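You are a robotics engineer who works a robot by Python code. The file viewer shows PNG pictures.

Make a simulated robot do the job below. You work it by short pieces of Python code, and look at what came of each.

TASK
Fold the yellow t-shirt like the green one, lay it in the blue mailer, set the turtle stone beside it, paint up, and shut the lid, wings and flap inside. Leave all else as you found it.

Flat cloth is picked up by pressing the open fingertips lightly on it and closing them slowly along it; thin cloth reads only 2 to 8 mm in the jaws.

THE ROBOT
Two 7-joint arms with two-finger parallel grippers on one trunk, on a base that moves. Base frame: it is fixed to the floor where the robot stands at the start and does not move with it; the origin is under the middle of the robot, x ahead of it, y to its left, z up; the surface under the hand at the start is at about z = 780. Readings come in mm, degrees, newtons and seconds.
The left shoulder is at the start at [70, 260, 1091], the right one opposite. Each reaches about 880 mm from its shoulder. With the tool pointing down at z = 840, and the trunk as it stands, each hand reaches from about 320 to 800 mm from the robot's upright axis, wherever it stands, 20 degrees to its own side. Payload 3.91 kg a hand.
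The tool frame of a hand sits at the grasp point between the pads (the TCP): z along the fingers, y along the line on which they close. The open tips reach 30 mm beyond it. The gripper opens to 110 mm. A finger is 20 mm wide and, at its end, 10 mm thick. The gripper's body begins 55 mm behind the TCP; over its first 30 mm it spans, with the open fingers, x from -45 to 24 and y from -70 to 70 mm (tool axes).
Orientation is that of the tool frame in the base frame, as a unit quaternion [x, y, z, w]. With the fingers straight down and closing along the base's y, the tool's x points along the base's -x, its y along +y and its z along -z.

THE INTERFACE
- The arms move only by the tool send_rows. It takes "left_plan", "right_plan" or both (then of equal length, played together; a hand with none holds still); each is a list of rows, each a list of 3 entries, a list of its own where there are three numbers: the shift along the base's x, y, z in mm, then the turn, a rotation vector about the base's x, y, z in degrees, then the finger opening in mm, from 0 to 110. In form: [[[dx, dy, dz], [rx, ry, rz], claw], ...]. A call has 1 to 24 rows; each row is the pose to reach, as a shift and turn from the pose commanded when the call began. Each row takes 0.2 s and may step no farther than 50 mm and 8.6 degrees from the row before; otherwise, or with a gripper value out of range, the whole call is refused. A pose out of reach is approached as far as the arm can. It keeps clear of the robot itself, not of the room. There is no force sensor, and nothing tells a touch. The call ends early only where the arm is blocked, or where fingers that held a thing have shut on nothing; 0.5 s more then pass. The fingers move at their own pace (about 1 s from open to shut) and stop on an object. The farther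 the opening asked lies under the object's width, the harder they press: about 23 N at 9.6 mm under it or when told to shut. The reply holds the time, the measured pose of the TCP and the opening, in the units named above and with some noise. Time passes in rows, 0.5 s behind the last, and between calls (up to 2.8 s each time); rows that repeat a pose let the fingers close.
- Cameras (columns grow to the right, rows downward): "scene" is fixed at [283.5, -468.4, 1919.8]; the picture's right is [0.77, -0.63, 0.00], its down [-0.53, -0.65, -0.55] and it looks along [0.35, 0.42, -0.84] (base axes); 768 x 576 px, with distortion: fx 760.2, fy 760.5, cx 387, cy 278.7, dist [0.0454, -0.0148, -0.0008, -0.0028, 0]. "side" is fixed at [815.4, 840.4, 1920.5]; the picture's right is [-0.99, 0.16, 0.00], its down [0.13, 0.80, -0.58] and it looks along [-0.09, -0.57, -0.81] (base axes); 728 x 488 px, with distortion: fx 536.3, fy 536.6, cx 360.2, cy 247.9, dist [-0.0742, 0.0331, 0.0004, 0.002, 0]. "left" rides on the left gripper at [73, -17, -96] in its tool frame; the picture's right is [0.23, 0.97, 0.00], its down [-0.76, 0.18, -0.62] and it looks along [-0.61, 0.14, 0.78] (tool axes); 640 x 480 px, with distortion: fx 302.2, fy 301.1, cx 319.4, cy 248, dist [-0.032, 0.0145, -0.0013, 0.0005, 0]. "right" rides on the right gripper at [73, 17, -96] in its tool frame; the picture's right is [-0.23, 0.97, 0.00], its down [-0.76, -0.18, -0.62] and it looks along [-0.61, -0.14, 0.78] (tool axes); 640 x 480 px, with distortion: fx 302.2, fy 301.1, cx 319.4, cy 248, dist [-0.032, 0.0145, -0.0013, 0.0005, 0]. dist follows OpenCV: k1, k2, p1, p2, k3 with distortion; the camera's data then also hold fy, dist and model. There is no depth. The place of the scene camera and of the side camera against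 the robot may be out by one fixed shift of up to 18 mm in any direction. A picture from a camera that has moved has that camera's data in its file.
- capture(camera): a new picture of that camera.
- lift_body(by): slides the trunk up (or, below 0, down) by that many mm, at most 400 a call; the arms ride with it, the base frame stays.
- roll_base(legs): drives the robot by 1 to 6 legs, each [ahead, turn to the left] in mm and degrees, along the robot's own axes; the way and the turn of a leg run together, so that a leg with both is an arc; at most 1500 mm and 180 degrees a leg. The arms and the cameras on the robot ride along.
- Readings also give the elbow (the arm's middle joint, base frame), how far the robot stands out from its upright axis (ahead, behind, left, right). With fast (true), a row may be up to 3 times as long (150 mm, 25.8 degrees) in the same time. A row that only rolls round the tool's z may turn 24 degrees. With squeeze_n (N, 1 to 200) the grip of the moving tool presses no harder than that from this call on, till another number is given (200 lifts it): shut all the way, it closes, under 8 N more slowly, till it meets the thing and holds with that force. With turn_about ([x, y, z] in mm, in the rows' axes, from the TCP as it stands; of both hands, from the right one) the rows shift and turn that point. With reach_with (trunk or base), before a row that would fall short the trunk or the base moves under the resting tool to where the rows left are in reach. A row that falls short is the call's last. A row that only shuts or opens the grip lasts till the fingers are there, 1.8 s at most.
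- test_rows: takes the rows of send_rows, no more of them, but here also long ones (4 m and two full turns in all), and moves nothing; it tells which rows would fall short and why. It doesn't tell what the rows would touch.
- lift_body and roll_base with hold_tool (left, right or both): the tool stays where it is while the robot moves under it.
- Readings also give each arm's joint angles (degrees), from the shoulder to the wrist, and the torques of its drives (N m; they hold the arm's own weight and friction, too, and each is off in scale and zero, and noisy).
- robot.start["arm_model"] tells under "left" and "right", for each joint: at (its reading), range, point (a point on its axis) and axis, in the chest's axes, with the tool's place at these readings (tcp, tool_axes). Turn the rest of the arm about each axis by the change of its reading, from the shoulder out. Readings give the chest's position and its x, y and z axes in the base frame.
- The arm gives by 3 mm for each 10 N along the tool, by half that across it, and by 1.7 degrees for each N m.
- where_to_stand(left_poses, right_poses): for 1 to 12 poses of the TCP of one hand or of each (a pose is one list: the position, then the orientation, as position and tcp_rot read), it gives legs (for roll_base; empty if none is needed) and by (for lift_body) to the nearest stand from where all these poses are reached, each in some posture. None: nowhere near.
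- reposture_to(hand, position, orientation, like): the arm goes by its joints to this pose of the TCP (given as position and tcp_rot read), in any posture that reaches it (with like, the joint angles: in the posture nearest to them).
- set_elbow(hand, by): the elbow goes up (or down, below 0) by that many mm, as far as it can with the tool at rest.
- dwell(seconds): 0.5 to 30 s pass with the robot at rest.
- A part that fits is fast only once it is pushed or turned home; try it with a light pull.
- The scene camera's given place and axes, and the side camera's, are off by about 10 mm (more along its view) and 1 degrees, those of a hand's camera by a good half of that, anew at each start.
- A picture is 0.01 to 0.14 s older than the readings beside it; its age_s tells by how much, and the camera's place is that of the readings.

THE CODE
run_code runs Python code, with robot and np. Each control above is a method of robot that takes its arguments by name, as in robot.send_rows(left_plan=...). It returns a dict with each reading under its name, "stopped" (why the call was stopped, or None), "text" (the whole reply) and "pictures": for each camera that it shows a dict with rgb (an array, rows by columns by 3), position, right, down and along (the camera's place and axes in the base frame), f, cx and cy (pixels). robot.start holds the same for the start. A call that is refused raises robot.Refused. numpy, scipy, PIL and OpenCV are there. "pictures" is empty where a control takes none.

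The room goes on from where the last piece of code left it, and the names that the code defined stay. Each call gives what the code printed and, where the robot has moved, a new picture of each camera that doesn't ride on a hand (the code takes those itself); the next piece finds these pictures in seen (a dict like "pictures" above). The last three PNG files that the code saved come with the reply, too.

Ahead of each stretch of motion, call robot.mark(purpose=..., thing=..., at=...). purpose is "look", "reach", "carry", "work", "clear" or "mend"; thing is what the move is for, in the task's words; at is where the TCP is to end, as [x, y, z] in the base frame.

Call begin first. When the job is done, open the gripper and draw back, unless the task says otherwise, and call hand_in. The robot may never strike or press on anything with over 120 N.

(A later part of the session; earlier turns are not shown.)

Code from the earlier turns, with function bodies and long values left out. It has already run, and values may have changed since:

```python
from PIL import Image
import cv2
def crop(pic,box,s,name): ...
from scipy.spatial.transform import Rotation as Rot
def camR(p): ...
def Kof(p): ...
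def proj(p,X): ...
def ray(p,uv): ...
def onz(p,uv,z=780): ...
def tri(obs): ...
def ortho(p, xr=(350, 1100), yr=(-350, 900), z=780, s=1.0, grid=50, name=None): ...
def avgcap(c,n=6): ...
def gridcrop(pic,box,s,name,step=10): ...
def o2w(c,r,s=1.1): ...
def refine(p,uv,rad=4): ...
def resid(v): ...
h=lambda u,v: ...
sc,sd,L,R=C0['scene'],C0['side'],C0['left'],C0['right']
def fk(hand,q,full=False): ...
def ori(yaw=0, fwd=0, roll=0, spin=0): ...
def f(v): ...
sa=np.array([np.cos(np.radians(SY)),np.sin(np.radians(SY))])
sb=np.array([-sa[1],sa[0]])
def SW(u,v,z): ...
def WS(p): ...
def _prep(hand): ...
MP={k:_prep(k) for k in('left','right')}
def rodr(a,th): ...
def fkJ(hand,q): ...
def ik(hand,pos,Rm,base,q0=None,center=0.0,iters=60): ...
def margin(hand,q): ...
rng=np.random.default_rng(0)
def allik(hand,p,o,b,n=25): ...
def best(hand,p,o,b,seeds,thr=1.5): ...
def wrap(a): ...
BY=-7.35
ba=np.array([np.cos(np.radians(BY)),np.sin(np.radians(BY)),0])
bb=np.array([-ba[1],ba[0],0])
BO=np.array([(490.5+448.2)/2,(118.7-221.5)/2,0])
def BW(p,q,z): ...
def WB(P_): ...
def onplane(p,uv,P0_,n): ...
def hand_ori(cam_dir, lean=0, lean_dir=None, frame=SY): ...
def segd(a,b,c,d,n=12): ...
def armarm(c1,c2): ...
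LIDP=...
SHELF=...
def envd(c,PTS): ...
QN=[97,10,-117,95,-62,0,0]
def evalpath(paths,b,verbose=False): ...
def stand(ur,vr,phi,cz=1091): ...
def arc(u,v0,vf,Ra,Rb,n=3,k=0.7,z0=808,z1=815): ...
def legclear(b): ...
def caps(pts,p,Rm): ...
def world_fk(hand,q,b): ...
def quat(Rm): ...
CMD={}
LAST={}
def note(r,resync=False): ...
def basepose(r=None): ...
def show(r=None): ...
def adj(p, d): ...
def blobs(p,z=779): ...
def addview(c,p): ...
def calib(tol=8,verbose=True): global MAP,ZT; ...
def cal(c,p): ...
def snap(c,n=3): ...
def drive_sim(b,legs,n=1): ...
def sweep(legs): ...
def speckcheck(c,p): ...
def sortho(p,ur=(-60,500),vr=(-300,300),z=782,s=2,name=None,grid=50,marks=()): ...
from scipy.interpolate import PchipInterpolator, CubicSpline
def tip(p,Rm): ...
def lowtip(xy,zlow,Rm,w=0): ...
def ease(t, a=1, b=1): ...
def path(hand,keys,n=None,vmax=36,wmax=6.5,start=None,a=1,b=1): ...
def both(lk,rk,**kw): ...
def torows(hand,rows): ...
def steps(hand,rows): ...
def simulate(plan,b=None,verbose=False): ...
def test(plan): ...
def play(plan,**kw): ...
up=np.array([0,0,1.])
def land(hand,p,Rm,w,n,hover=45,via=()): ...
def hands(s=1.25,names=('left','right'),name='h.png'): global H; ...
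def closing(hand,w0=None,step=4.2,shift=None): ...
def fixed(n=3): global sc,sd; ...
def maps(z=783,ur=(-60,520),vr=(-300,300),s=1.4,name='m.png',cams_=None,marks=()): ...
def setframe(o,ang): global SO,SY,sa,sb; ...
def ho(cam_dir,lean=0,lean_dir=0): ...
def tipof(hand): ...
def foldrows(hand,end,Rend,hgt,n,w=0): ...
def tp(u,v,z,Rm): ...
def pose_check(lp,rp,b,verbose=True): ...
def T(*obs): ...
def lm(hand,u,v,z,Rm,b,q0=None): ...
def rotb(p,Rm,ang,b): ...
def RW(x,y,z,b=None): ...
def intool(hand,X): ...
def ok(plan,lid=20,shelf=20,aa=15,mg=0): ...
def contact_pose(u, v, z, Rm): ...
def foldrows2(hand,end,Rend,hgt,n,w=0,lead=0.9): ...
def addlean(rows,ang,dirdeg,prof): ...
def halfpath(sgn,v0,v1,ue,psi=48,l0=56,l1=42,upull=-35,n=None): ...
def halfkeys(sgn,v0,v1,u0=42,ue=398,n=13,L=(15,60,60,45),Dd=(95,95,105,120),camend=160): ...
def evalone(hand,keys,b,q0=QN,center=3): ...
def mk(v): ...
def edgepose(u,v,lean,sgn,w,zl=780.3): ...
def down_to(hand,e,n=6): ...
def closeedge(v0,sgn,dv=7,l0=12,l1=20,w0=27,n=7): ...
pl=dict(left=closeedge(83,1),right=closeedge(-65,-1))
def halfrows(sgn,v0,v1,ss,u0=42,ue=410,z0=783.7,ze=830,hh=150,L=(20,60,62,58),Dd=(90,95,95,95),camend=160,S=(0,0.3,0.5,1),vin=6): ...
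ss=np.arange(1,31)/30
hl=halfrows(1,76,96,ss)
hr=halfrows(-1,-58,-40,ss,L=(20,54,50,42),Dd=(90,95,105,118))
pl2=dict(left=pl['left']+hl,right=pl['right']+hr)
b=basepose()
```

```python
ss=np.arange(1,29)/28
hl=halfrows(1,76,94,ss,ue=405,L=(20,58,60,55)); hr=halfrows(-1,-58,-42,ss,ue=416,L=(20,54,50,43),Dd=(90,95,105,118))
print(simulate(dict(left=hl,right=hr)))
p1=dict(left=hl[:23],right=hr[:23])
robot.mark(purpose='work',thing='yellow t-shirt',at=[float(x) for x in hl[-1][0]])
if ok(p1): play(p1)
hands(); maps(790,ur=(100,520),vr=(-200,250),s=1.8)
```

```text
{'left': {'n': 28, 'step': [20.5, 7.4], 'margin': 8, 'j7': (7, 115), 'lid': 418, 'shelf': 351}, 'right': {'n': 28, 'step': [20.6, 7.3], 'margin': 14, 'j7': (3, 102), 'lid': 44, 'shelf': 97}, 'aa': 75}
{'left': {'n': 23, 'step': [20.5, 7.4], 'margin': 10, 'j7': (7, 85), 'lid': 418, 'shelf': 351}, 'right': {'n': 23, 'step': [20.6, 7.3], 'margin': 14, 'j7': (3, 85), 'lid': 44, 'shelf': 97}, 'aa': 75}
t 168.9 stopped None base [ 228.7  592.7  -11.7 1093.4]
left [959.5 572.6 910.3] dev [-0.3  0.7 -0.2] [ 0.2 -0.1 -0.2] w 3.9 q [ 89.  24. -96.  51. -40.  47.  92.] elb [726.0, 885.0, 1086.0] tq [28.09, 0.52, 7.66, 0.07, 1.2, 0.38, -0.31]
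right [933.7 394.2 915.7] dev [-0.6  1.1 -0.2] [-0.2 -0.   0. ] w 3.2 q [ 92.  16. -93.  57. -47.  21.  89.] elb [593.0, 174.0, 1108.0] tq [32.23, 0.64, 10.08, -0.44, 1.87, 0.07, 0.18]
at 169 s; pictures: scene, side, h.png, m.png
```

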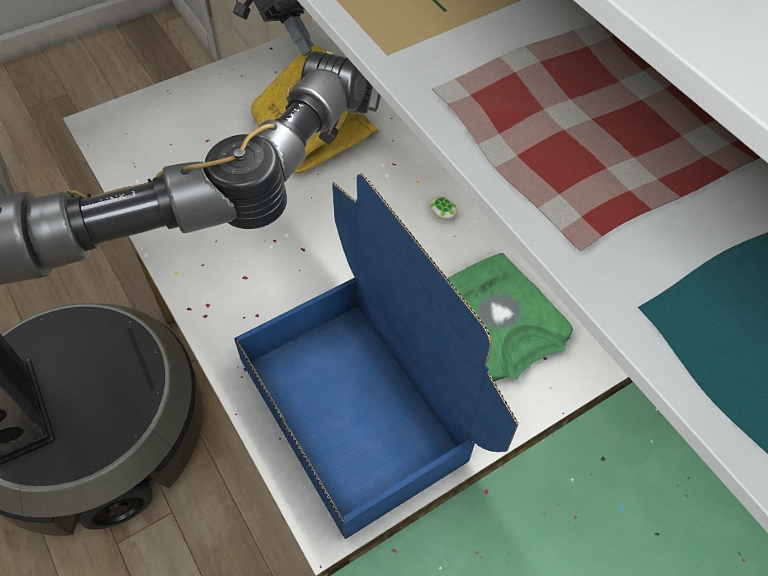

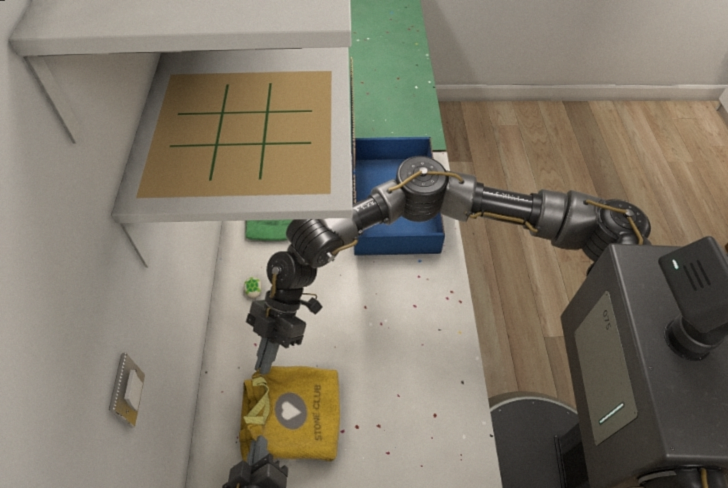

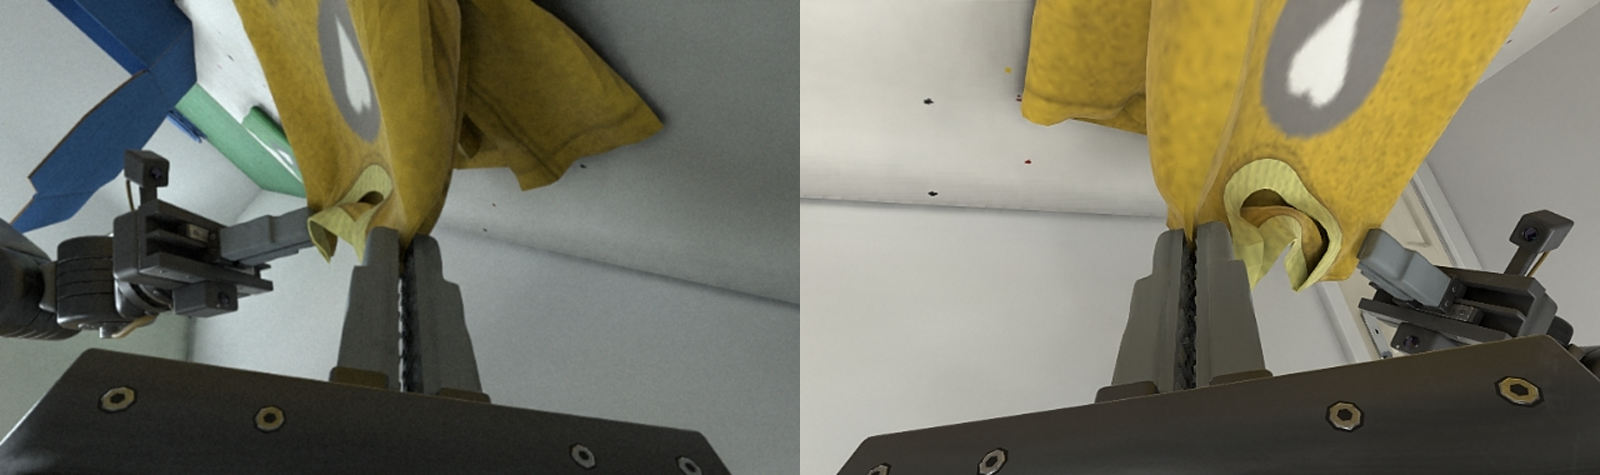

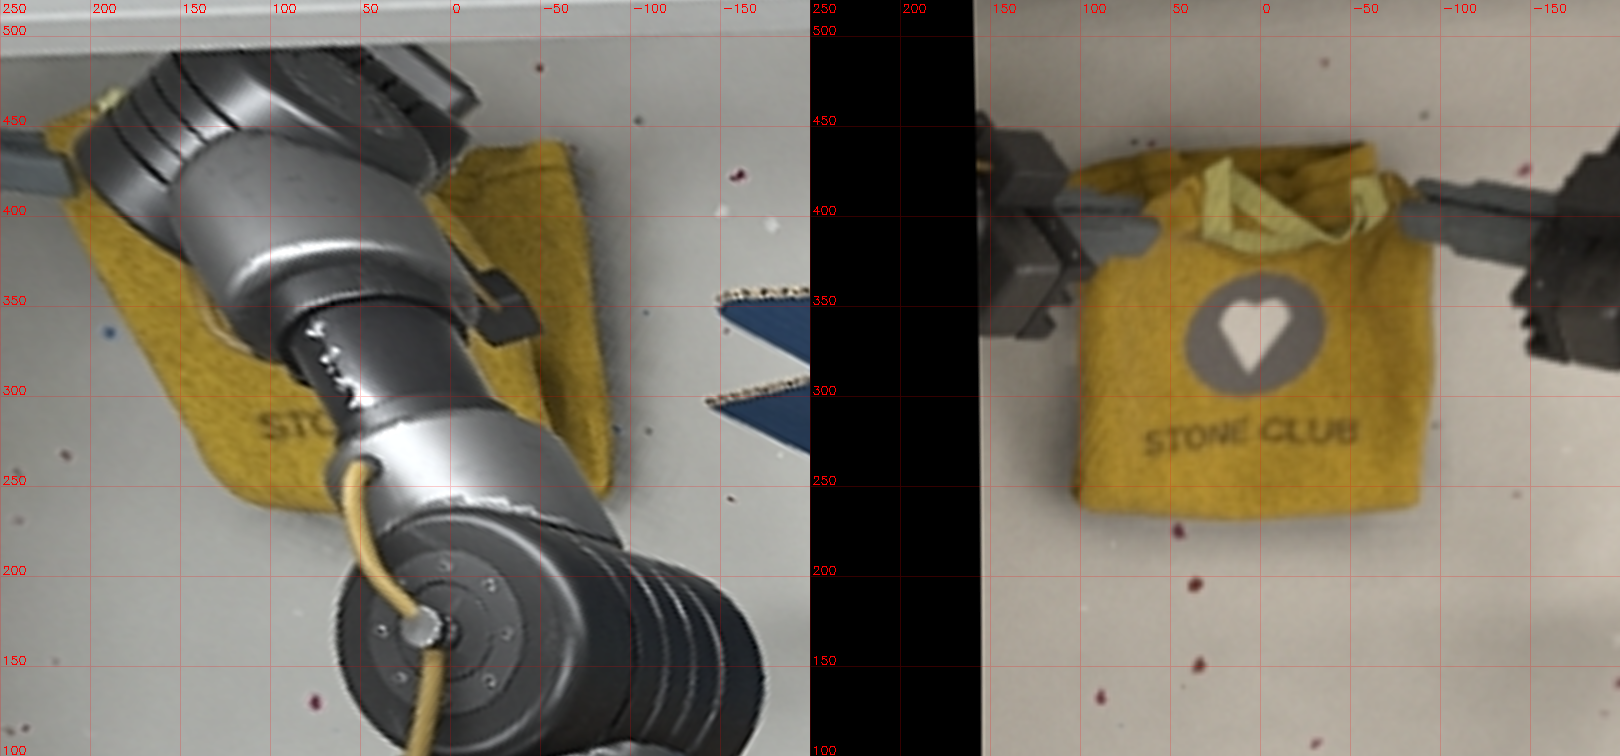

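```python
ss=np.array([0.855,0.89,0.925,0.955,0.98,1.0]); 
hl2=halfrows(1,76,94,ss,ue=407,ze=824,L=(20,58,60,55)); hr2=halfrows(-1,-58,-42,ss,ue=417,ze=820,L=(20,54,50,43),Dd=(90,95,105,118))
f=[0.25,0.5,0.7,0.85,0.95,1]; vb=np.r_[sb,0]
hl2=[(p+vb*8*k,R_,w) for (p,R_,w),k in zip(hl2,f)]; hr2=[(p-vb*9*k,R_,w) for (p,R_,w),k in zip(hr2,f)]
p1=dict(left=hl2,right=hr2)
if ok(p1): play(p1)
hands(); maps(805,ur=(150,520),vr=(-200,250),s=1.8)
```

```text
{'left': {'n': 6, 'step': [19.2, 5.6], 'margin': 8, 'j7': (94, 118), 'lid': 470, 'shelf': 387}, 'right': {'n': 6, 'step': [21.1, 5.5], 'margin': 22, 'j7': (91, 103), 'lid': 42, 'shelf': 147}, 'aa': 125}
t 170.8 stopped None base [ 228.8  593.1  -11.7 1092.8]
left [990.5 576.2 841. ] dev [-0.2  0.7 -0.2] [0.2 0.1 0. ] w 3.9 q [  84.   10. -109.   20.  -36.   64.  115.] elb [724.0, 791.0, 1046.0] tq [29.6, 0.43, 4.68, -1.61, 0.72, 0.31, -0.41]
right [961.6 382.9 842.5] dev [-0.3  0.8  0.6] [-0.1  0.3 -0. ] w 3.2 q [ 86.   8. -91.  37. -49.  22. 103.] elb [610.0, 225.0, 1063.0] tq [32.67, 0.33, 6.5, 0.06, 1.44, 0.26, 0.14]
at 171 s; pictures: scene, side, h.png, m.png
```

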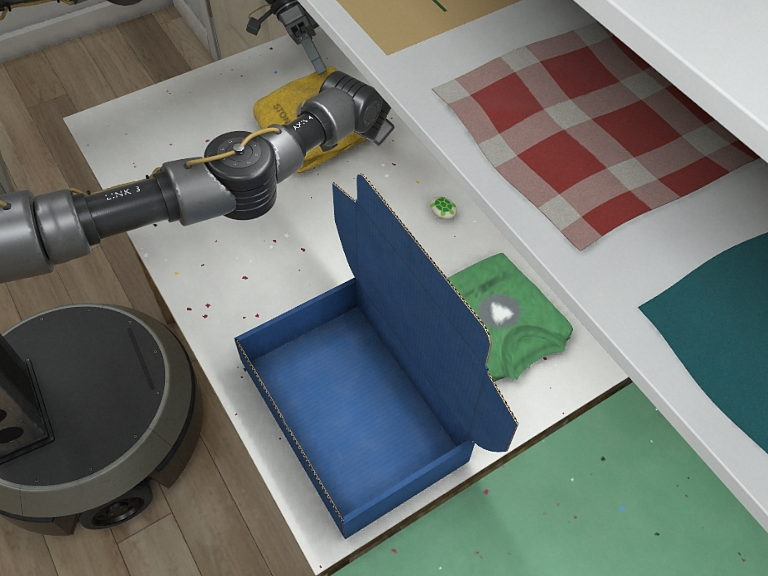

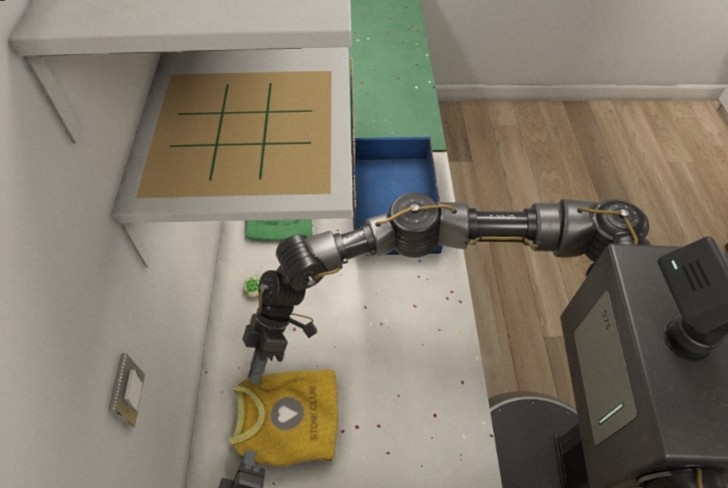

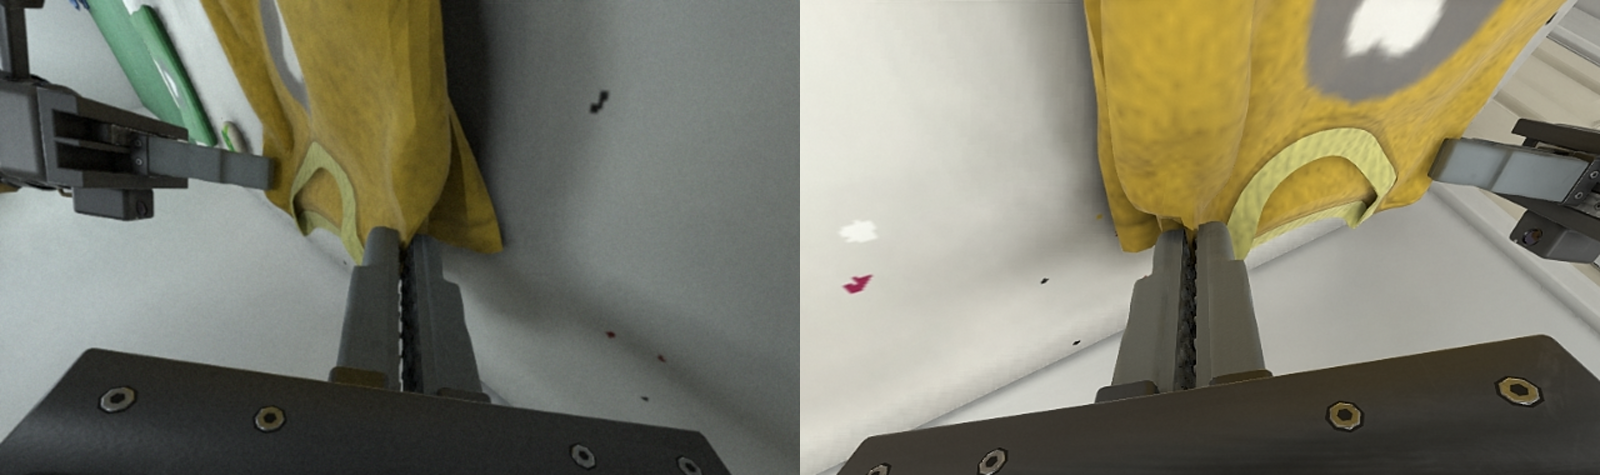

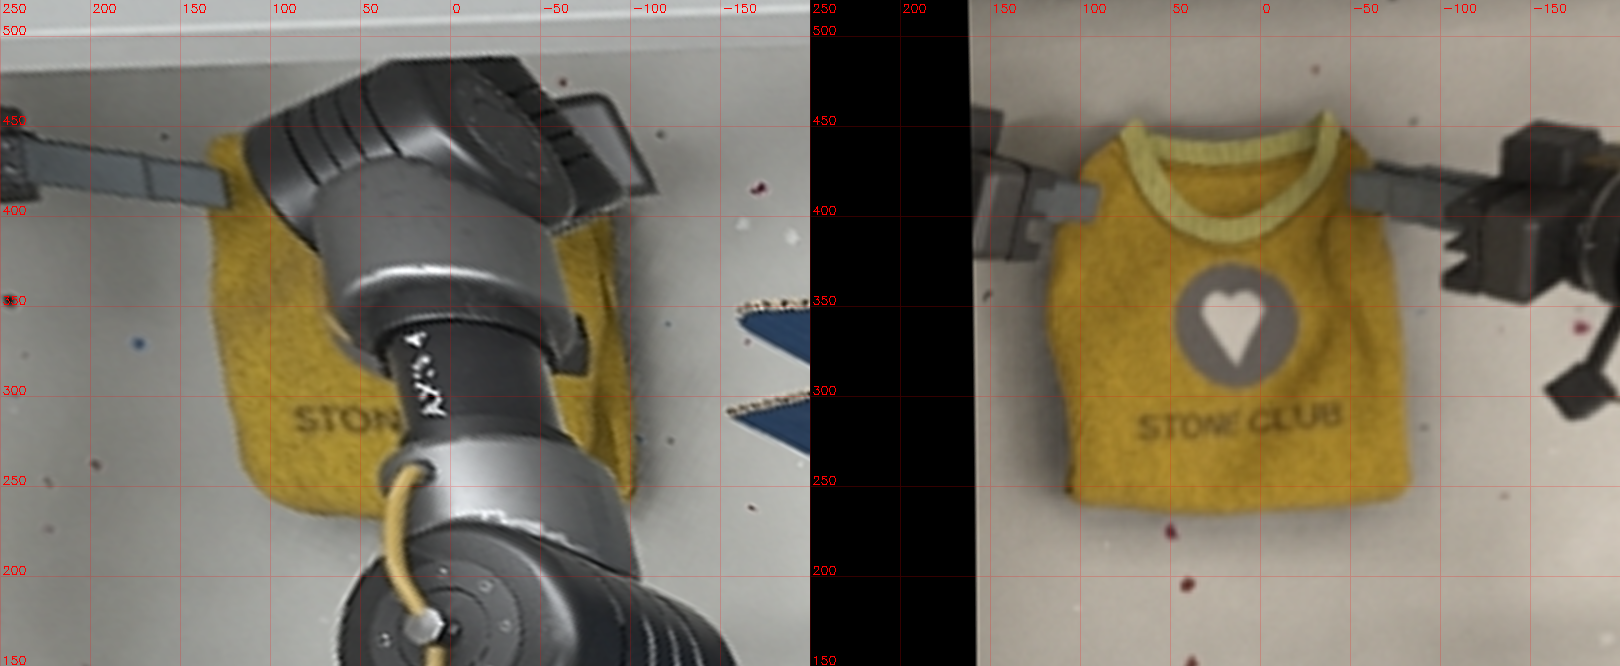

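```python
def toolview(p,hand,plane='xz',off=0,s=2.5,zr=(-330,50),ar=(-130,130)):
    P0=np.array(LAST[hand+'_position']); Rm=Rot.from_quat(LAST[hand+'_tcp_rot']).as_matrix()
    zs=np.arange(zr[0],zr[1],1/s); as_=np.arange(ar[0],ar[1],1/s); A,Z=np.meshgrid(as_,zs)
    L_=np.c_[A.ravel(),np.full(A.size,off),Z.ravel()] if plane=='xz' else np.c_[np.full(A.size,off),A.ravel(),Z.ravel()]
    uv=proj(p,P0+L_@Rm.T).astype(np.float32)
    im=np.ascontiguousarray(cv2.remap(p['rgb'],uv[:,0].reshape(A.shape),uv[:,1].reshape(A.shape),cv2.INTER_CUBIC))
    im=(255*(im/255.)**0.6).astype(np.uint8)
    for z in range(-300,51,50): r_=int((z-zr[0])*s); cv2.line(im,(0,r_),(im.shape[1],r_),(255,0,0),1); cv2.putText(im,str(z),(2,r_-2),0,0.4,(255,0,0),1)
    for a in range(-100,101,50): c_=int((a-ar[0])*s); cv2.line(im,(c_,0),(c_,im.shape[0]),(255,0,0),1); cv2.putText(im,str(a),(c_+2,12),0,0.4,(255,0,0),1)
    d=(p['position']-P0)@Rm; print(hand,'view dir in tool',(d/np.linalg.norm(d)).round(2))
    return im
Hf={c:snap(c,2) for c in('left','right')}
Image.fromarray(np.hstack([toolview(sd,'right',s=2),toolview(Hf['left'],'right',s=2),toolview(Hf['right'],'left',s=2)])).save('tv.png')
print(LIDP.shape,SHELF.shape)
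b=basepose(); p,A,pts=world_fk('right',np.array(LAST['right_joint angles']),b); print(((pts-p)@A).round(0)); print(np.linalg.norm(np.diff(pts,axis=0),axis=1).round(0))
```

```text
right view dir in tool [-0.4  0.8 -0.5]
right view dir in tool [0.  0.9 0.4]
left view dir in tool [ 0.1 -0.8  0.6]
(184, 3) (270, 3)
[[ 481.  330. -465.]
 [ 495.  275. -509.]
 [ 409.  208. -480.]
 [ 197.   72. -391.]
 [   7.   29. -262.]
 [  -0.   -0. -190.]
 [   0.   -0. -135.]]
[ 72. 114. 267. 234.  78.  55.]
at 171 s; pictures: tv.png
```

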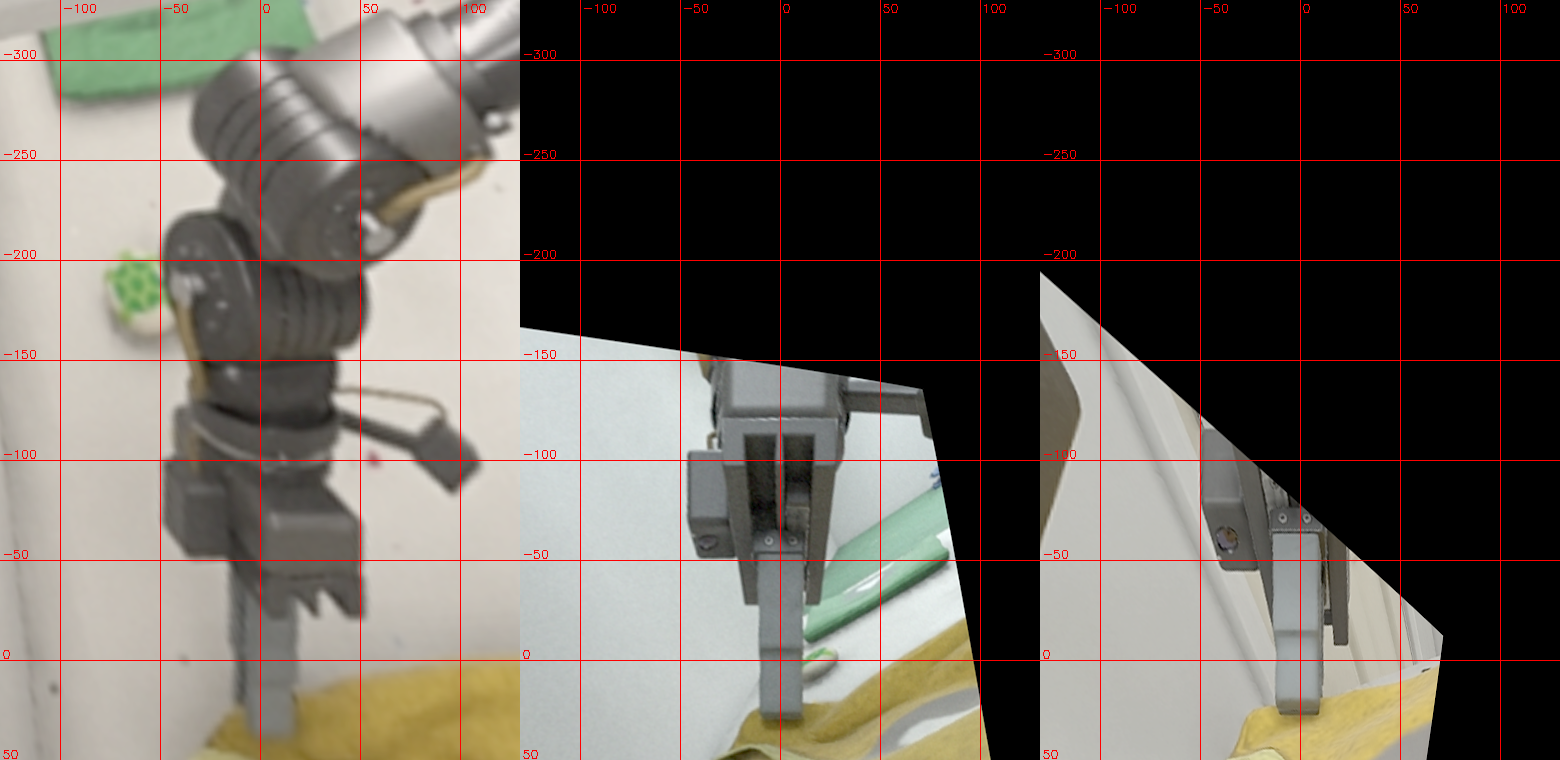

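```python
def handspheres(hand,w=4):
    S=[]
    for z in(22,5,-15,-35): 
        for s in(-1,1): S.append((0,s*(w/2+5),z,9 if z>0 else 11))
    for y in(-46,-23,0,23,46): S.append((0,y,-79,24))
    for x in(-20,20):
        for y in(-66,-44,-22,0,22,44,66):
            S.append((x,y,-59,4))
        for y in(-66,66): S.append((x,y,-80,4))
    S+= [(-26,0,-78,22),(-41,18,-59,4),(-41,-18,-59,4),(-41,18,-98,4),(-41,-18,-98,4),(0,0,-115,38),(0,0,-140,38),(0,0,-190,58)]
    sy=-17 if hand=='left' else 17
    S+=[(85,sy,-108,20),(55,sy*0.7,-120,9)]
    return np.array(S,float)
def spheres(hand,p,Rm,pts=None,w=4):
    S=handspheres(hand,w); C=p+S[:,:3]@Rm.T; r=S[:,3]
    if pts is not None:
        ex=[(pts[4],62),(pts[3],78)]+[(pts[4]+(pts[3]-pts[4])*t,46) for t in(.2,.35,.5,.65,.8)]+[(pts[3]+(pts[1]-pts[3])*t,52) for t in(.2,.35,.5,.65,.8)]
        C=np.vstack([C,[e[0] for e in ex]]); r=np.r_[r,[e[1] for e in ex]]
    return C,r
def boxd(Cb,lo,hi): return np.linalg.norm(np.maximum(np.maximum(np.array(lo)-Cb,Cb-np.array(hi)),0),axis=1)
LIDB=[((218,-158,858),(222,158,1143)),((218,-227,930),(222,227,1045)),((218,-195,880),(222,195,930))]
WALLB=[((0,-171,780),(4,171,858)),((218,-171,780),(222,171,858)),((0,-171,780),(221,-159,858)),((0,159,780),(221,171,858))]
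def clear(C,r):
    Cb=WB(C); Cb[:,2]=C[:,2]
    ld=min((boxd(Cb,*x)-r).min() for x in LIDB); wl=min((boxd(Cb,*x)-r).min() for x in WALLB)
    # shelf: x>753 at y=375 .. 635 at y=-540 ; z 1300..1330
    n=np.array([915,-118])/np.hypot(915,118); dx=-((C[:,:2]-[753,375])@n); dy=(C[:,:2]-[753,375])@np.array([-n[1],n[0]]); dz=np.maximum(1300-C[:,2],C[:,2]-1335)
    sh=(np.linalg.norm(np.maximum(np.c_[dx,dy,dz],0),axis=1)-r).min()
    return ld,wl,sh
def ss_d(A,B): return (np.linalg.norm(A[0][:,None]-B[0][None],axis=2)-A[1][:,None]-B[1][None]).min()
print(BO, WB(np.array([[500,0,800.]])))
def bori(aq,bp,yaw=0,cam=180):
    # box frame; aq: lean toward +q, bp: lean toward -p
    R_=hand_ori(cam+yaw,frame=BY)
    return rodr(ba,np.radians(-aq))@rodr(bb,np.radians(-bp))@R_
print(ba,bb,WB(BO-bori(30,0)[:,2]*100),WB(BO-bori(0,30)[:,2]*100))
```

```text
[469.4 -51.4   0. ] [[ 23.8  54.9 800. ]]
[ 1.  -0.1  0. ] [0.1 1.  0. ] [ 0.  50.  86.6] [-50.   -0.   86.6]
at 171 s; pictures: none, as the robot has not moved
```

```python
import time
from scipy.optimize import minimize
def layposes(x,pf=172,pn=62,S=(-0.4,0,0.35,0.7,1)):
    # x: aqL0,bpL0,yawL0,aqL1,bpL1,yawL1, same for right
    out={'left':[],'right':[]}
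    for s in S:
        if s<0: q=-120; z=1085; t=0
        else: q=-125+180*s; z=np.interp(s,[0,.35,.7,1],[985,935,870,808]); t=s
        for hd,pp,k in(('left',pf,0),('right',pn,6)):
            a=np.array(x[k:k+3])*(1-t)+np.array(x[k+3:k+6])*t; R_=bori(*a); out[hd].append((tip(BW(pp,q,z),R_),R_))
    return out
def evalD(v,verbose=False,**kw):
    b=list(v[:4]); P_=layposes(v[4:],**kw); res=[]; SP={}
    for hd in('left','right'):
        q=np.array(QN,float); SP[hd]=[]
        for i,(p,R_) in enumerate(P_[hd]):
            q,e,pts=ik(hd,p,R_,b,q,center=6,iters=36 if i==0 else 24); mg=min(margin(hd,q),q[3]-15) if e<1.5 else -e
            A=spheres(hd,p,R_,pts); SP[hd].append(A); c=clear(*A)
            Cb=(A[0][:-6]-[b[0],b[1],0])@rodr([0,0,1],np.radians(b[2])); ch=(boxd(Cb,(-100,-170,b[3]-175),(128,170,b[3]+80))-A[1][:-6]); ch=np.delete(ch,len(ch)-5).min()
            res.append([mg*2+5,c[0],c[1]+8,c[2]-10,ch-30])
            if verbose: print(hd,q.round(0),round(e,1),np.round(c),round(ch),pts[3].round(0))
    aa=[ss_d(a,b_) for a,b_ in zip(SP['left'],SP['right'])]
    if verbose: print('aa',np.round(aa))
    edge=(384+(b[1]+231)*138/1042-b[0])-170
    leg=min(np.hypot(b[0]-534,b[1]-749),np.hypot(b[0]-412,b[1]+175))-310
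    return np.r_[np.array(res).ravel(),aa,edge+15,leg]
v0=np.array([220,280,-55,1130, 40,10,0,15,10,0, 20,30,0,5,22,0.])
t0=time.time(); r_=evalD(v0,True); print(r_.min(),time.time()-t0)
```

```text
left [ 130.   20. -113.  106.  -50.   -2. -129.] 0.0 [ 17. 224. -56.] 267 [ 721.  194. 1355.]
left [ 118.   20. -114.  109.  -48.  -16. -130.] 0.0 [ 17. 127. -68.] 274 [ 744.  159. 1290.]
left [ 116.   22. -115.  116.  -55.  -15. -128.] 0.0 [ 17.  84. -52.] 258 [ 760.  169. 1274.]
left [ 111.   24. -118.  122.  -59.  -17. -127.] 0.0 [  5.  41. -21.] 244 [ 774.  169. 1243.]
left [ 104.   25. -121.  124.  -62.  -20. -126.] 0.0 [-19.  19.  19.] 236 [ 784.  166. 1203.]
right [ 131.   11. -103.  112.  -67.    0.  141.] 0.0 [151. 227. 205.] 215 [ 180. -185. 1374.]
right [ 122.    8. -110.  117.  -63.  -13.  145.] 0.0 [151. 129. 245.] 209 [ 212. -208. 1324.]
right [ 119.    1. -110.  118.  -62.  -14.  155.] 0.0 [151.  89. 240.] 186 [ 260. -189. 1303.]
right [ 111.   -7. -111.  116.  -61.  -17.  162.] 0.0 [150.  49. 247.] 168 [ 309. -171. 1255.]
right [ 102.  -13. -112.  111.  -62.  -20.  164.] 0.1 [147.  16. 266.] 155 [ 344. -155. 1192.]
aa [  2.   2.  -6. -13. -19.]
-78.30178317772288 0.03421306610107422
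at 171 s; pictures: none, as the robot has not moved
```

```python
def softmin(r,k=5): m=r.min(); return m-k*np.log(np.exp(-(r-m)/k).sum())
def cma(f,v0,sig,lo,hi,T=40,pop=24):
    m=np.array(v0,float); C=np.diag(np.array(sig,float)**2); best=(-1e9,None); t0=time.time(); n=len(m)
    while time.time()-t0<T:
        X=np.clip(rng.multivariate_normal(m,C,pop),lo,hi); F=np.array([f(x) for x in X]); i=np.argsort(-F)[:pop//3]
        if F[i[0]]>best[0]: best=(F[i[0]],X[i[0]])
        w=np.log(len(i)+.5)-np.log(np.arange(1,len(i)+1)); w/=w.sum(); D=X[i]-m
        C=0.85*C+0.15*(D.T*w)@D*1.1; m=m+w@D
    return best
lo=[50,100,-90,950, 0,0,-30,-5,0,-30, 0,0,-30,-5,0,-30]; hi=[330,450,-20,1300, 65,45,30,40,35,30, 65,50,30,40,40,30]
bs=cma(lambda v:softmin(evalD(v,pf=176,pn=52)),[170,260,-50,1080,45,18,0,20,18,0,20,35,0,5,28,0],[40,40,10,40]+[8]*12,lo,hi,T=45)
print(bs[0],bs[1].round(0)); print(evalD(bs[1],True,pf=176,pn=52).min())
```

```text
10.87461199038324 [  88.  224.  -38. 1255.   21.   24.   30.   -5.   16.   25.   17.   45.  -17.    9.   26.   -6.]
left [ 117.   -3. -123.   78.  -53.    3. -121.] 0.0 [ 33. 226.  84.] 282 [ 545.  140. 1413.]
left [ 105.   -3. -121.   75.  -53.   -8. -124.] 0.0 [ 28. 128.  77.] 301 [ 564.  122. 1334.]
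left [ 101.    1. -121.   79.  -58.   -8. -129.] 0.0 [24. 86. 58.] 305 [ 586.  138. 1309.]
left [  94.    3. -123.   79.  -62.   -8. -135.] 0.0 [21. 37. 49.] 309 [ 600.  150. 1267.]
left [  88.    5. -124.   75.  -64.   -8. -142.] 0.0 [18. 32. 65.] 310 [ 604.  157. 1221.]
right [ 113.   14. -109.  122.  -69.  -36.  177.] 0.0 [161. 226. 238.] 212 [ 222. -286. 1392.]
right [ 101.   13. -116.  118.  -62.  -49.  170.] 0.0 [161. 127. 280.] 233 [ 240. -298. 1310.]
right [  97.    1. -117.  112.  -66.  -43.  177.] 0.0 [161.  85. 268.] 219 [ 292. -242. 1287.]
right [  89.   -7. -117.  100.  -66.  -39.  173.] 0.1 [160.  38. 268.] 211 [ 323. -193. 1235.]
right [  79.  -13. -115.   87.  -65.  -37.  163.] 0.1 [163.   9. 280.] 211 [ 331. -152. 1174.]
aa [31. 31. 28. 29. 25.]
17.343021044631904
at 171 s; pictures: none, as the robot has not moved
```

```python
def layposes(x,pf=172,pn=62,S=(-0.4,0,0.5,1),cams=(180,180),ze=808):
    out={'left':[],'right':[]}
    for s in S:
        dp=0
        if s<0: q=-115; z=1085; t=0; dp=-25
        else: q=-125+180*s; z=np.interp(s,[0,.35,.7,1],[985,935,870,ze]); t=s
        for hd,pp,k,cm in(('left',pf,0,cams[0]),('right',pn,6,cams[1])):
            a=np.array(x[k:k+3])*(1-t)+np.array(x[k+3:k+6])*t; R_=bori(*a,cam=cm); out[hd].append((tip(BW(pp+dp,q,z),R_),R_))
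    return out
def evalD(v,verbose=False,**kw):
    b=list(v[:4]); P_=layposes(v[4:],**kw); res=[]; SP={}
    for hd in('left','right'):
        q=np.array(QN,float); SP[hd]=[]
        for i,(p,R_) in enumerate(P_[hd]):
            q,e,pts=ik(hd,p,R_,b,q,center=6,iters=36 if i==0 else 24); mg=min(margin(hd,q),q[3]-15,165-abs(wrap(q[6]))) if e<1.5 else -e
            A=spheres(hd,p,R_,pts); SP[hd].append(A); c=clear(*A)
            Cb=(A[0][:-6]-[b[0],b[1],0])@rodr([0,0,1],np.radians(b[2])); ch=(boxd(Cb,(-100,-170,b[3]-175),(128,170,b[3]+80))-A[1][:-6]); ch=np.delete(ch,len(ch)-5).min()
            res.append([mg*2+8,c[0],c[1]+12,c[2]-20,ch-30])
            if verbose: print(hd,q.round(0),round(e,1),np.round(c),round(ch),pts[3].round(0))
    aa=[ss_d(a,b_) for a,b_ in zip(SP['left'],SP['right'])]
    if verbose: print('aa',np.round(aa))
    edge=(384+(b[1]+231)*138/1042-b[0])-170
    leg=min(np.hypot(b[0]-534,b[1]-749),np.hypot(b[0]-412,b[1]+175))-310
    return np.r_[np.array(res).ravel(),np.array(aa)-3,edge+15,leg]
lo=[50,100,-90,950, 0,0,-25,-5,0,-25, -10,0,-25,-10,0,-25]; hi=[330,450,-20,1330, 65,45,25,40,35,25, 65,50,25,40,40,25]
RES={}
for cams,v0 in (((180,180),[150,280,-58,1230,25,22,10,5,16,10,25,40,0,9,26,0]),((180,0),[120,240,-42,1230,15,22,15,0,16,15,35,40,0,20,26,0])):
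    bs=cma(lambda v:softmin(evalD(v,pf=174,pn=52,cams=cams)),v0,[40,40,10,40]+[8]*12,lo,hi,T=40); RES[cams]=bs
    print(cams,bs[0],bs[1].round(0)); print(evalD(bs[1],True,pf=174,pn=52,cams=cams).min())
```

```text
(180, 180) 18.642347813475823 [ 106.  327.  -50. 1311.   17.   26.   20.   -3.   19.   25.   65.   45.  -14.   16.   22.  -24.]
left [ 111.   -6. -128.   69.  -58.    2. -126.] 0.0 [ 61. 228. 119.] 299 [ 528.  124. 1424.]
left [  96.   -7. -126.   56.  -56.   -6. -135.] 0.0 [ 36. 129. 103.] 321 [ 536.  109. 1331.]
left [  90.    1. -123.   65.  -61.  -11. -136.] 0.0 [33. 64. 64.] 321 [ 580.  138. 1292.]
left [  79.    6. -123.   63.  -62.  -13. -140.] 0.0 [26. 35. 71.] 313 [ 597.  165. 1223.]
right [ 64.  13. -77. 110. -54. -97.  74.] 0.0 [186. 190. 279.] 225 [ 124. -193. 1153.]
right [  79.    4. -115.   93.  -47.  -85.  105.] 0.0 [161.  87. 318.] 262 [ 191. -175. 1227.]
right [ 55.   0. -83.  85. -52. -84.  98.] 0.0 [160.  57. 314.] 233 [ 175. -116. 1099.]
right [ 44.  -9. -69.  67. -49. -72.  96.] 0.0 [154.  11. 329.] 214 [ 185.  -40. 1050.]
aa [49. 49. 38. 30.]
23.36566171385446
(180, 0) 10.507278811809996 [  88.  337.  -56. 1258.   12.   28.   21.   -5.   15.   24.   55.   46.   -4.   15.   32.    9.]
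left [ 116.   -3. -132.   67.  -63.   11. -128.] 0.0 [ 61. 228. 123.] 302 [ 502.  113. 1406.]
left [ 102.   -2. -129.   57.  -62.    2. -134.] 0.0 [ 36. 129. 119.] 327 [ 519.   94. 1320.]
left [  97.    8. -126.   69.  -64.   -2. -135.] 0.0 [30. 64. 66.] 331 [ 577.  127. 1287.]
left [  87.   15. -125.   70.  -64.   -4. -139.] 0.0 [19. 34. 60.] 334 [ 610.  157. 1223.]
right [ 110.   -9. -120.  102.  -68.  -52.  -45.] 0.1 [187. 202. 244.] 228 [ 177. -111. 1372.]
right [  95.   -8. -123.   90.  -51.  -61.  -65.] 0.1 [162.  99. 279.] 268 [ 182. -131. 1275.]
right [  82.  -11. -109.   83.  -59.  -55.  -66.] 0.0 [162.  56. 300.] 247 [ 196. -109. 1199.]
right [  70.  -15. -105.   71.  -51.  -44.  -78.] 0.1 [146.   2. 328.] 239 [ 201.  -72. 1125.]
aa [44. 44. 33. 24.]
13.7319165734649
at 171 s; pictures: none, as the robot has not moved
```

```python
print(LAST['text'])
def ex(u): # base4, aqL0,aqL1,bpL,yawL, aqR0,aqR1,bpR,yawR
    return np.r_[u[:4],u[4],u[6],u[7],u[5],u[6],u[7],u[8],u[10],u[11],u[9],u[10],u[11]]
lo=[50,100,-90,950, 0,-3,0,-15, 0,0,0,-15]; hi=[330,450,-20,1260, 65,40,35,15, 65,40,40,15]
bs=cma(lambda u:softmin(evalD(ex(u),pf=170,pn=48,ze=810)),[106,327,-50,1240,20,0,18,12,50,16,25,-12],[40,40,10,30]+[7]*8,lo,hi,T=50); RES['c']=bs
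print(bs[0],bs[1].round(0)); print(evalD(ex(bs[1]),True,pf=170,pn=48,ze=810).min())
```

```text
t: 170.8
left_position: [990.5, 576.2, 841.0]
left_tcp_rot: [0.223, 0.859, -0.453, 0.082]
left_gripper_width: 3.9
left_joint angles: [84.4, 9.6, -109.3, 19.9, -36.4, 64.2, 115.4]
left_joint torques: [29.6, 0.43, 4.68, -1.61, 0.72, 0.31, -0.41]
left_elbow: [724.0, 791.0, 1046.0]
right_position: [961.6, 382.9, 842.5]
right_tcp_rot: [-0.087, 0.927, 0.269, 0.246]
right_gripper_width: 3.2
right_joint angles: [85.5, 8.1, -90.8, 36.9, -49.1, 22.2, 103.4]
right_joint torques: [32.67, 0.33, 6.5, 0.06, 1.44, 0.26, 0.14]
right_elbow: [610.0, 225.0, 1063.0]
left joints allow a turn about the tool's z of: [350.0, -60.0]
right joints allow a turn about the tool's z of: [100.0, -330.0]
trunk travel left (down, up): [-603.0, 337.0]
robot x, y, heading: [232.9, 592.3, -11.8]
stands out: [790.0, 280.0, 360.0, 350.0]
chest position: [228.8, 593.1, 1092.8]
chest axes: [[0.9793, -0.2024, -0.0001], [0.2024, 0.9793, -0.0005], [0.0002, 0.0004, 1.0]]
12.115546427822839 [ 181.  449.  -61. 1144.   25.   -3.   14.   15.   65.   17.   24.  -15.]
left [ 121.   -8. -132.   47.  -55.   32. -134.] 0.1 [ 57. 228.  78.] 304 [ 537.  193. 1320.]
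left [ 110.   -6. -127.   45.  -54.   20. -138.] 0.1 [ 22. 129.  90.] 322 [ 564.  174. 1255.]
left [ 107.    1. -124.   61.  -64.   14. -138.] 0.0 [22. 67. 58.] 322 [ 605.  187. 1241.]
left [ 100.    4. -127.   69.  -68.   12. -137.] 0.0 [22. 39. 69.] 324 [ 626.  187. 1194.]
right [ 126.   -9. -124.   96.  -75.  -30.  142.] 0.1 [187. 195. 247.] 238 [ 215.   33. 1348.]
right [ 112.  -12. -128.   86.  -74.  -39.  141.] 0.1 [162.  95. 253.] 261 [ 250.   11. 1262.]
right [ 107.  -10. -118.   91.  -70.  -29.  145.] 0.1 [162.  57. 260.] 260 [ 245.   -4. 1238.]
right [  95.   -7. -112.   90.  -60.  -24.  144.] 0.0 [162.   6. 295.] 266 [ 235.  -29. 1164.]
aa [38. 38. 29. 26.]
18.303816340264092
at 171 s; pictures: none, as the robot has not moved
```

```python
lo=[150,380,-75,1090, 0,-3,0,-15, 0,0,0,-15]; hi=[270,480,-45,1260, 55,40,35,15, 55,40,40,15]
def fobj(u):
    r_=evalD(ex(u),pf=170,pn=48,ze=814).copy(); r_[37]-=4
    return softmin(r_)
bs=cma(fobj,[190,449,-61,1160,25,-2,15,14,50,13,24,-12],[20,20,5,25]+[4]*8,lo,hi,T=35); RES['d']=bs
print(bs[0],bs[1].round(0)); print(evalD(ex(bs[1]),True,pf=170,pn=48,ze=814).min())
```

```text
11.706516434828604 [ 168.  430.  -59. 1210.   20.   -3.   15.   15.   55.   16.   26.  -15.]
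left [ 116.  -10. -133.   48.  -56.   29. -135.] 0.1 [ 60. 228.  80.] 306 [ 531.  171. 1355.]
left [ 104.   -9. -130.   40.  -55.   21. -141.] 0.1 [ 24. 129. 102.] 328 [ 544.  151. 1277.]
left [ 100.   -1. -125.   57.  -63.   10. -141.] 0.0 [24. 67. 59.] 329 [ 595.  169. 1260.]
left [  93.    3. -126.   65.  -67.    5. -140.] 0.0 [24. 39. 62.] 326 [ 620.  179. 1209.]
right [ 119.   -5. -121.   97.  -73.  -30.  143.] 0.1 [188. 213. 246.] 250 [ 208.  -19. 1379.]
right [ 105.   -8. -124.   86.  -69.  -40.  139.] 0.1 [163. 112. 242.] 277 [ 238.  -34. 1291.]
right [  98.   -7. -117.   89.  -67.  -34.  142.] 0.0 [163.  58. 256.] 274 [ 239.  -42. 1247.]
right [  85.   -6. -112.   86.  -58.  -31.  139.] 0.0 [164.   9. 295.] 268 [ 232.  -47. 1167.]
aa [32. 31. 27. 25.]
20.709363015260344
at 171 s; pictures: none, as the robot has not moved
```

```python
PSI=91.15; RPSI=rodr([0,0,1],np.radians(PSI))
ORI={'left':(15,15),'right':(25,-15)}
def pori(hd,aq): return RPSI@bori(aq,*ORI[hd])
def lowz(Rm,w):
    c=np.array([(x,s*y,0) for x in(-10,10) for s in(-1,1) for y in(w/2,w/2+10)]); return (c@Rm.T)[:,2]
def rest(xy,Rm,w,zl=780.4): return (tip(np.r_[xy[:2],zl-lowz(Rm,w).min()],Rm),Rm,w)
def sim2(plan,b=None,verbose=False,q0=None):
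    b=b or basepose(); SP={}; out={}; n=len(list(plan.values())[0])
    for hd in('left','right'):
        q=np.array(LAST[hd+'_joint angles'] if q0 is None else q0[hd],float); rows=plan.get(hd)
        if rows is None:
            p,A,pts=world_fk(hd,q,b); SP[hd]=[spheres(hd,p,A,pts,CMD[hd][2])]*n; continue
        SP[hd]=[]; ms=[]; j7=[]; cl=[]; tb=[]
        for p,Rm,w in rows:
            q,e,pts=ik(hd,p,Rm,b,q,center=3,iters=30); ms.append(min(margin(hd,q),q[3]-15) if e<1.5 else -e); A=spheres(hd,p,Rm,pts,w); SP[hd].append(A); j7.append(q[6]); cl.append(clear(*A)); tb.append((A[0][8:,2]-A[1][8:]).min()-780)
            if verbose: print(hd,p.round(0),q.round(0),round(e,1),np.round(cl[-1]),pts[3].round(0))
        cl=np.array(cl).min(0); QEND[hd]=q
        out[hd]=dict(n=len(rows),step=np.round(steps(hd,rows),1).tolist(),margin=int(min(ms)),j7=(int(min(j7)),int(max(j7))),lid=int(cl[0]),wall=int(cl[1]),shelf=int(cl[2]),tab=int(min(tb)))
    aa=[ss_d(a,b_) for a,b_ in zip(SP['left'],SP['right'])]; out['aa']=int(min(aa))
    if verbose: print(np.round(aa))
    return out
QEND={}
def ok2(plan,lid=12,shelf=20,aa=12,mg=0,wall=3):
    s=sim2(plan); print(s)
    good=all(s[h_]['lid']>=lid and s[h_]['shelf']>=shelf and s[h_]['wall']>=wall and s[h_]['margin']>=mg and s[h_]['step'][0]<50 and s[h_]['step'][1]<8.55 and max(map(abs,s[h_]['j7']))<168 for h_ in plan) and s['aa']>=aa
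    if good:
        t=test(plan); good='every row' in t
        if not good: print(t)
    if not good: print('NOT RUN')
    return good
for hd,aq in(('left',14),('right',12),('right',18)):
    R_=pori(hd,aq); print(hd,aq,'axes in shirt frame'); print(np.c_[R_[:2].T@sa,R_[:2].T@sb,R_[2]].round(2), lowz(R_,30).round(1))
gL=rest(SW(243,64.5,0),pori('left',14),30); gR=rest(SW(245,-57.5,0),pori('right',15),30)
def relkeys(hd):
    p,R_,w=CMD[hd]; return [(p,R_,9.),(p-R_[:,2]*3,R_,20.)]
zl=CMD['left'][1][:,2]; zr=CMD['right'][1][:,2]
R1=ho(110,40,100); R2=ho(20,14,150)
lk=[(CMD['left'][0]-zl*35,CMD['left'][1],22),(tp(365,135,875,R1),R1,26),(tp(290,105,880,R2),R2,30),(gL[0]+up*55+np.r_[sb,0]*3,gL[1],30)]
rk=[(CMD['right'][0]-zr*35,CMD['right'][1],22),(tp(370,-85,868,ho(-140,38,-115)),ho(-140,38,-115),26),(tp(290,-75,865,gR[1]),gR[1],30),(gR[0]+up*55,gR[1],30)]
L1=path('left',lk,start=relkeys('left')[-1],wmax=7.6); R1_=path('right',rk,len(L1),start=relkeys('right')[-1])
plA=dict(left=relkeys('left')+L1,right=relkeys('right')+R1_); print(sim2(plA)); print(QEND)
```

```text
left 14 axes in shirt frame
[[ 0.4 -0.9 -0.2]
 [-0.9 -0.3 -0.3]
 [ 0.2  0.3 -0.9]] [ 6.3  9.3 -2.7 -5.7  2.7  5.7 -6.3 -9.3]
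right 12 axes in shirt frame
[[-0.1 -0.9 -0.5]
 [-1.   0.2 -0.1]
 [ 0.2  0.4 -0.9]] [ 5.9  6.9  3.1  2.2 -3.1 -2.2 -5.9 -6.9]
right 18 axes in shirt frame
[[-0.1 -0.9 -0.5]
 [-1.   0.2 -0.2]
 [ 0.3  0.4 -0.9]] [ 7.6  9.5  1.8 -0.2 -1.8  0.2 -7.6 -9.5]
{'left': {'n': 45, 'step': [18.3, 7.4], 'margin': 7, 'j7': (-72, 119), 'lid': 277, 'wall': 354, 'shelf': 147, 'tab': 35}, 'right': {'n': 45, 'step': [8.3, 2.3], 'margin': 22, 'j7': (71, 105), 'lid': 26, 'wall': 153, 'shelf': 113, 'tab': 60}, 'aa': 7}
{'left': array([ 113.7,   -9.5, -127.7,   80.1,  -69.4,   17. ,  -72.8]), 'right': array([ 96.8,  24.3, -99.7,  94.4, -53.8,   3.3,  78.4])}
at 171 s; pictures: none, as the robot has not moved
```

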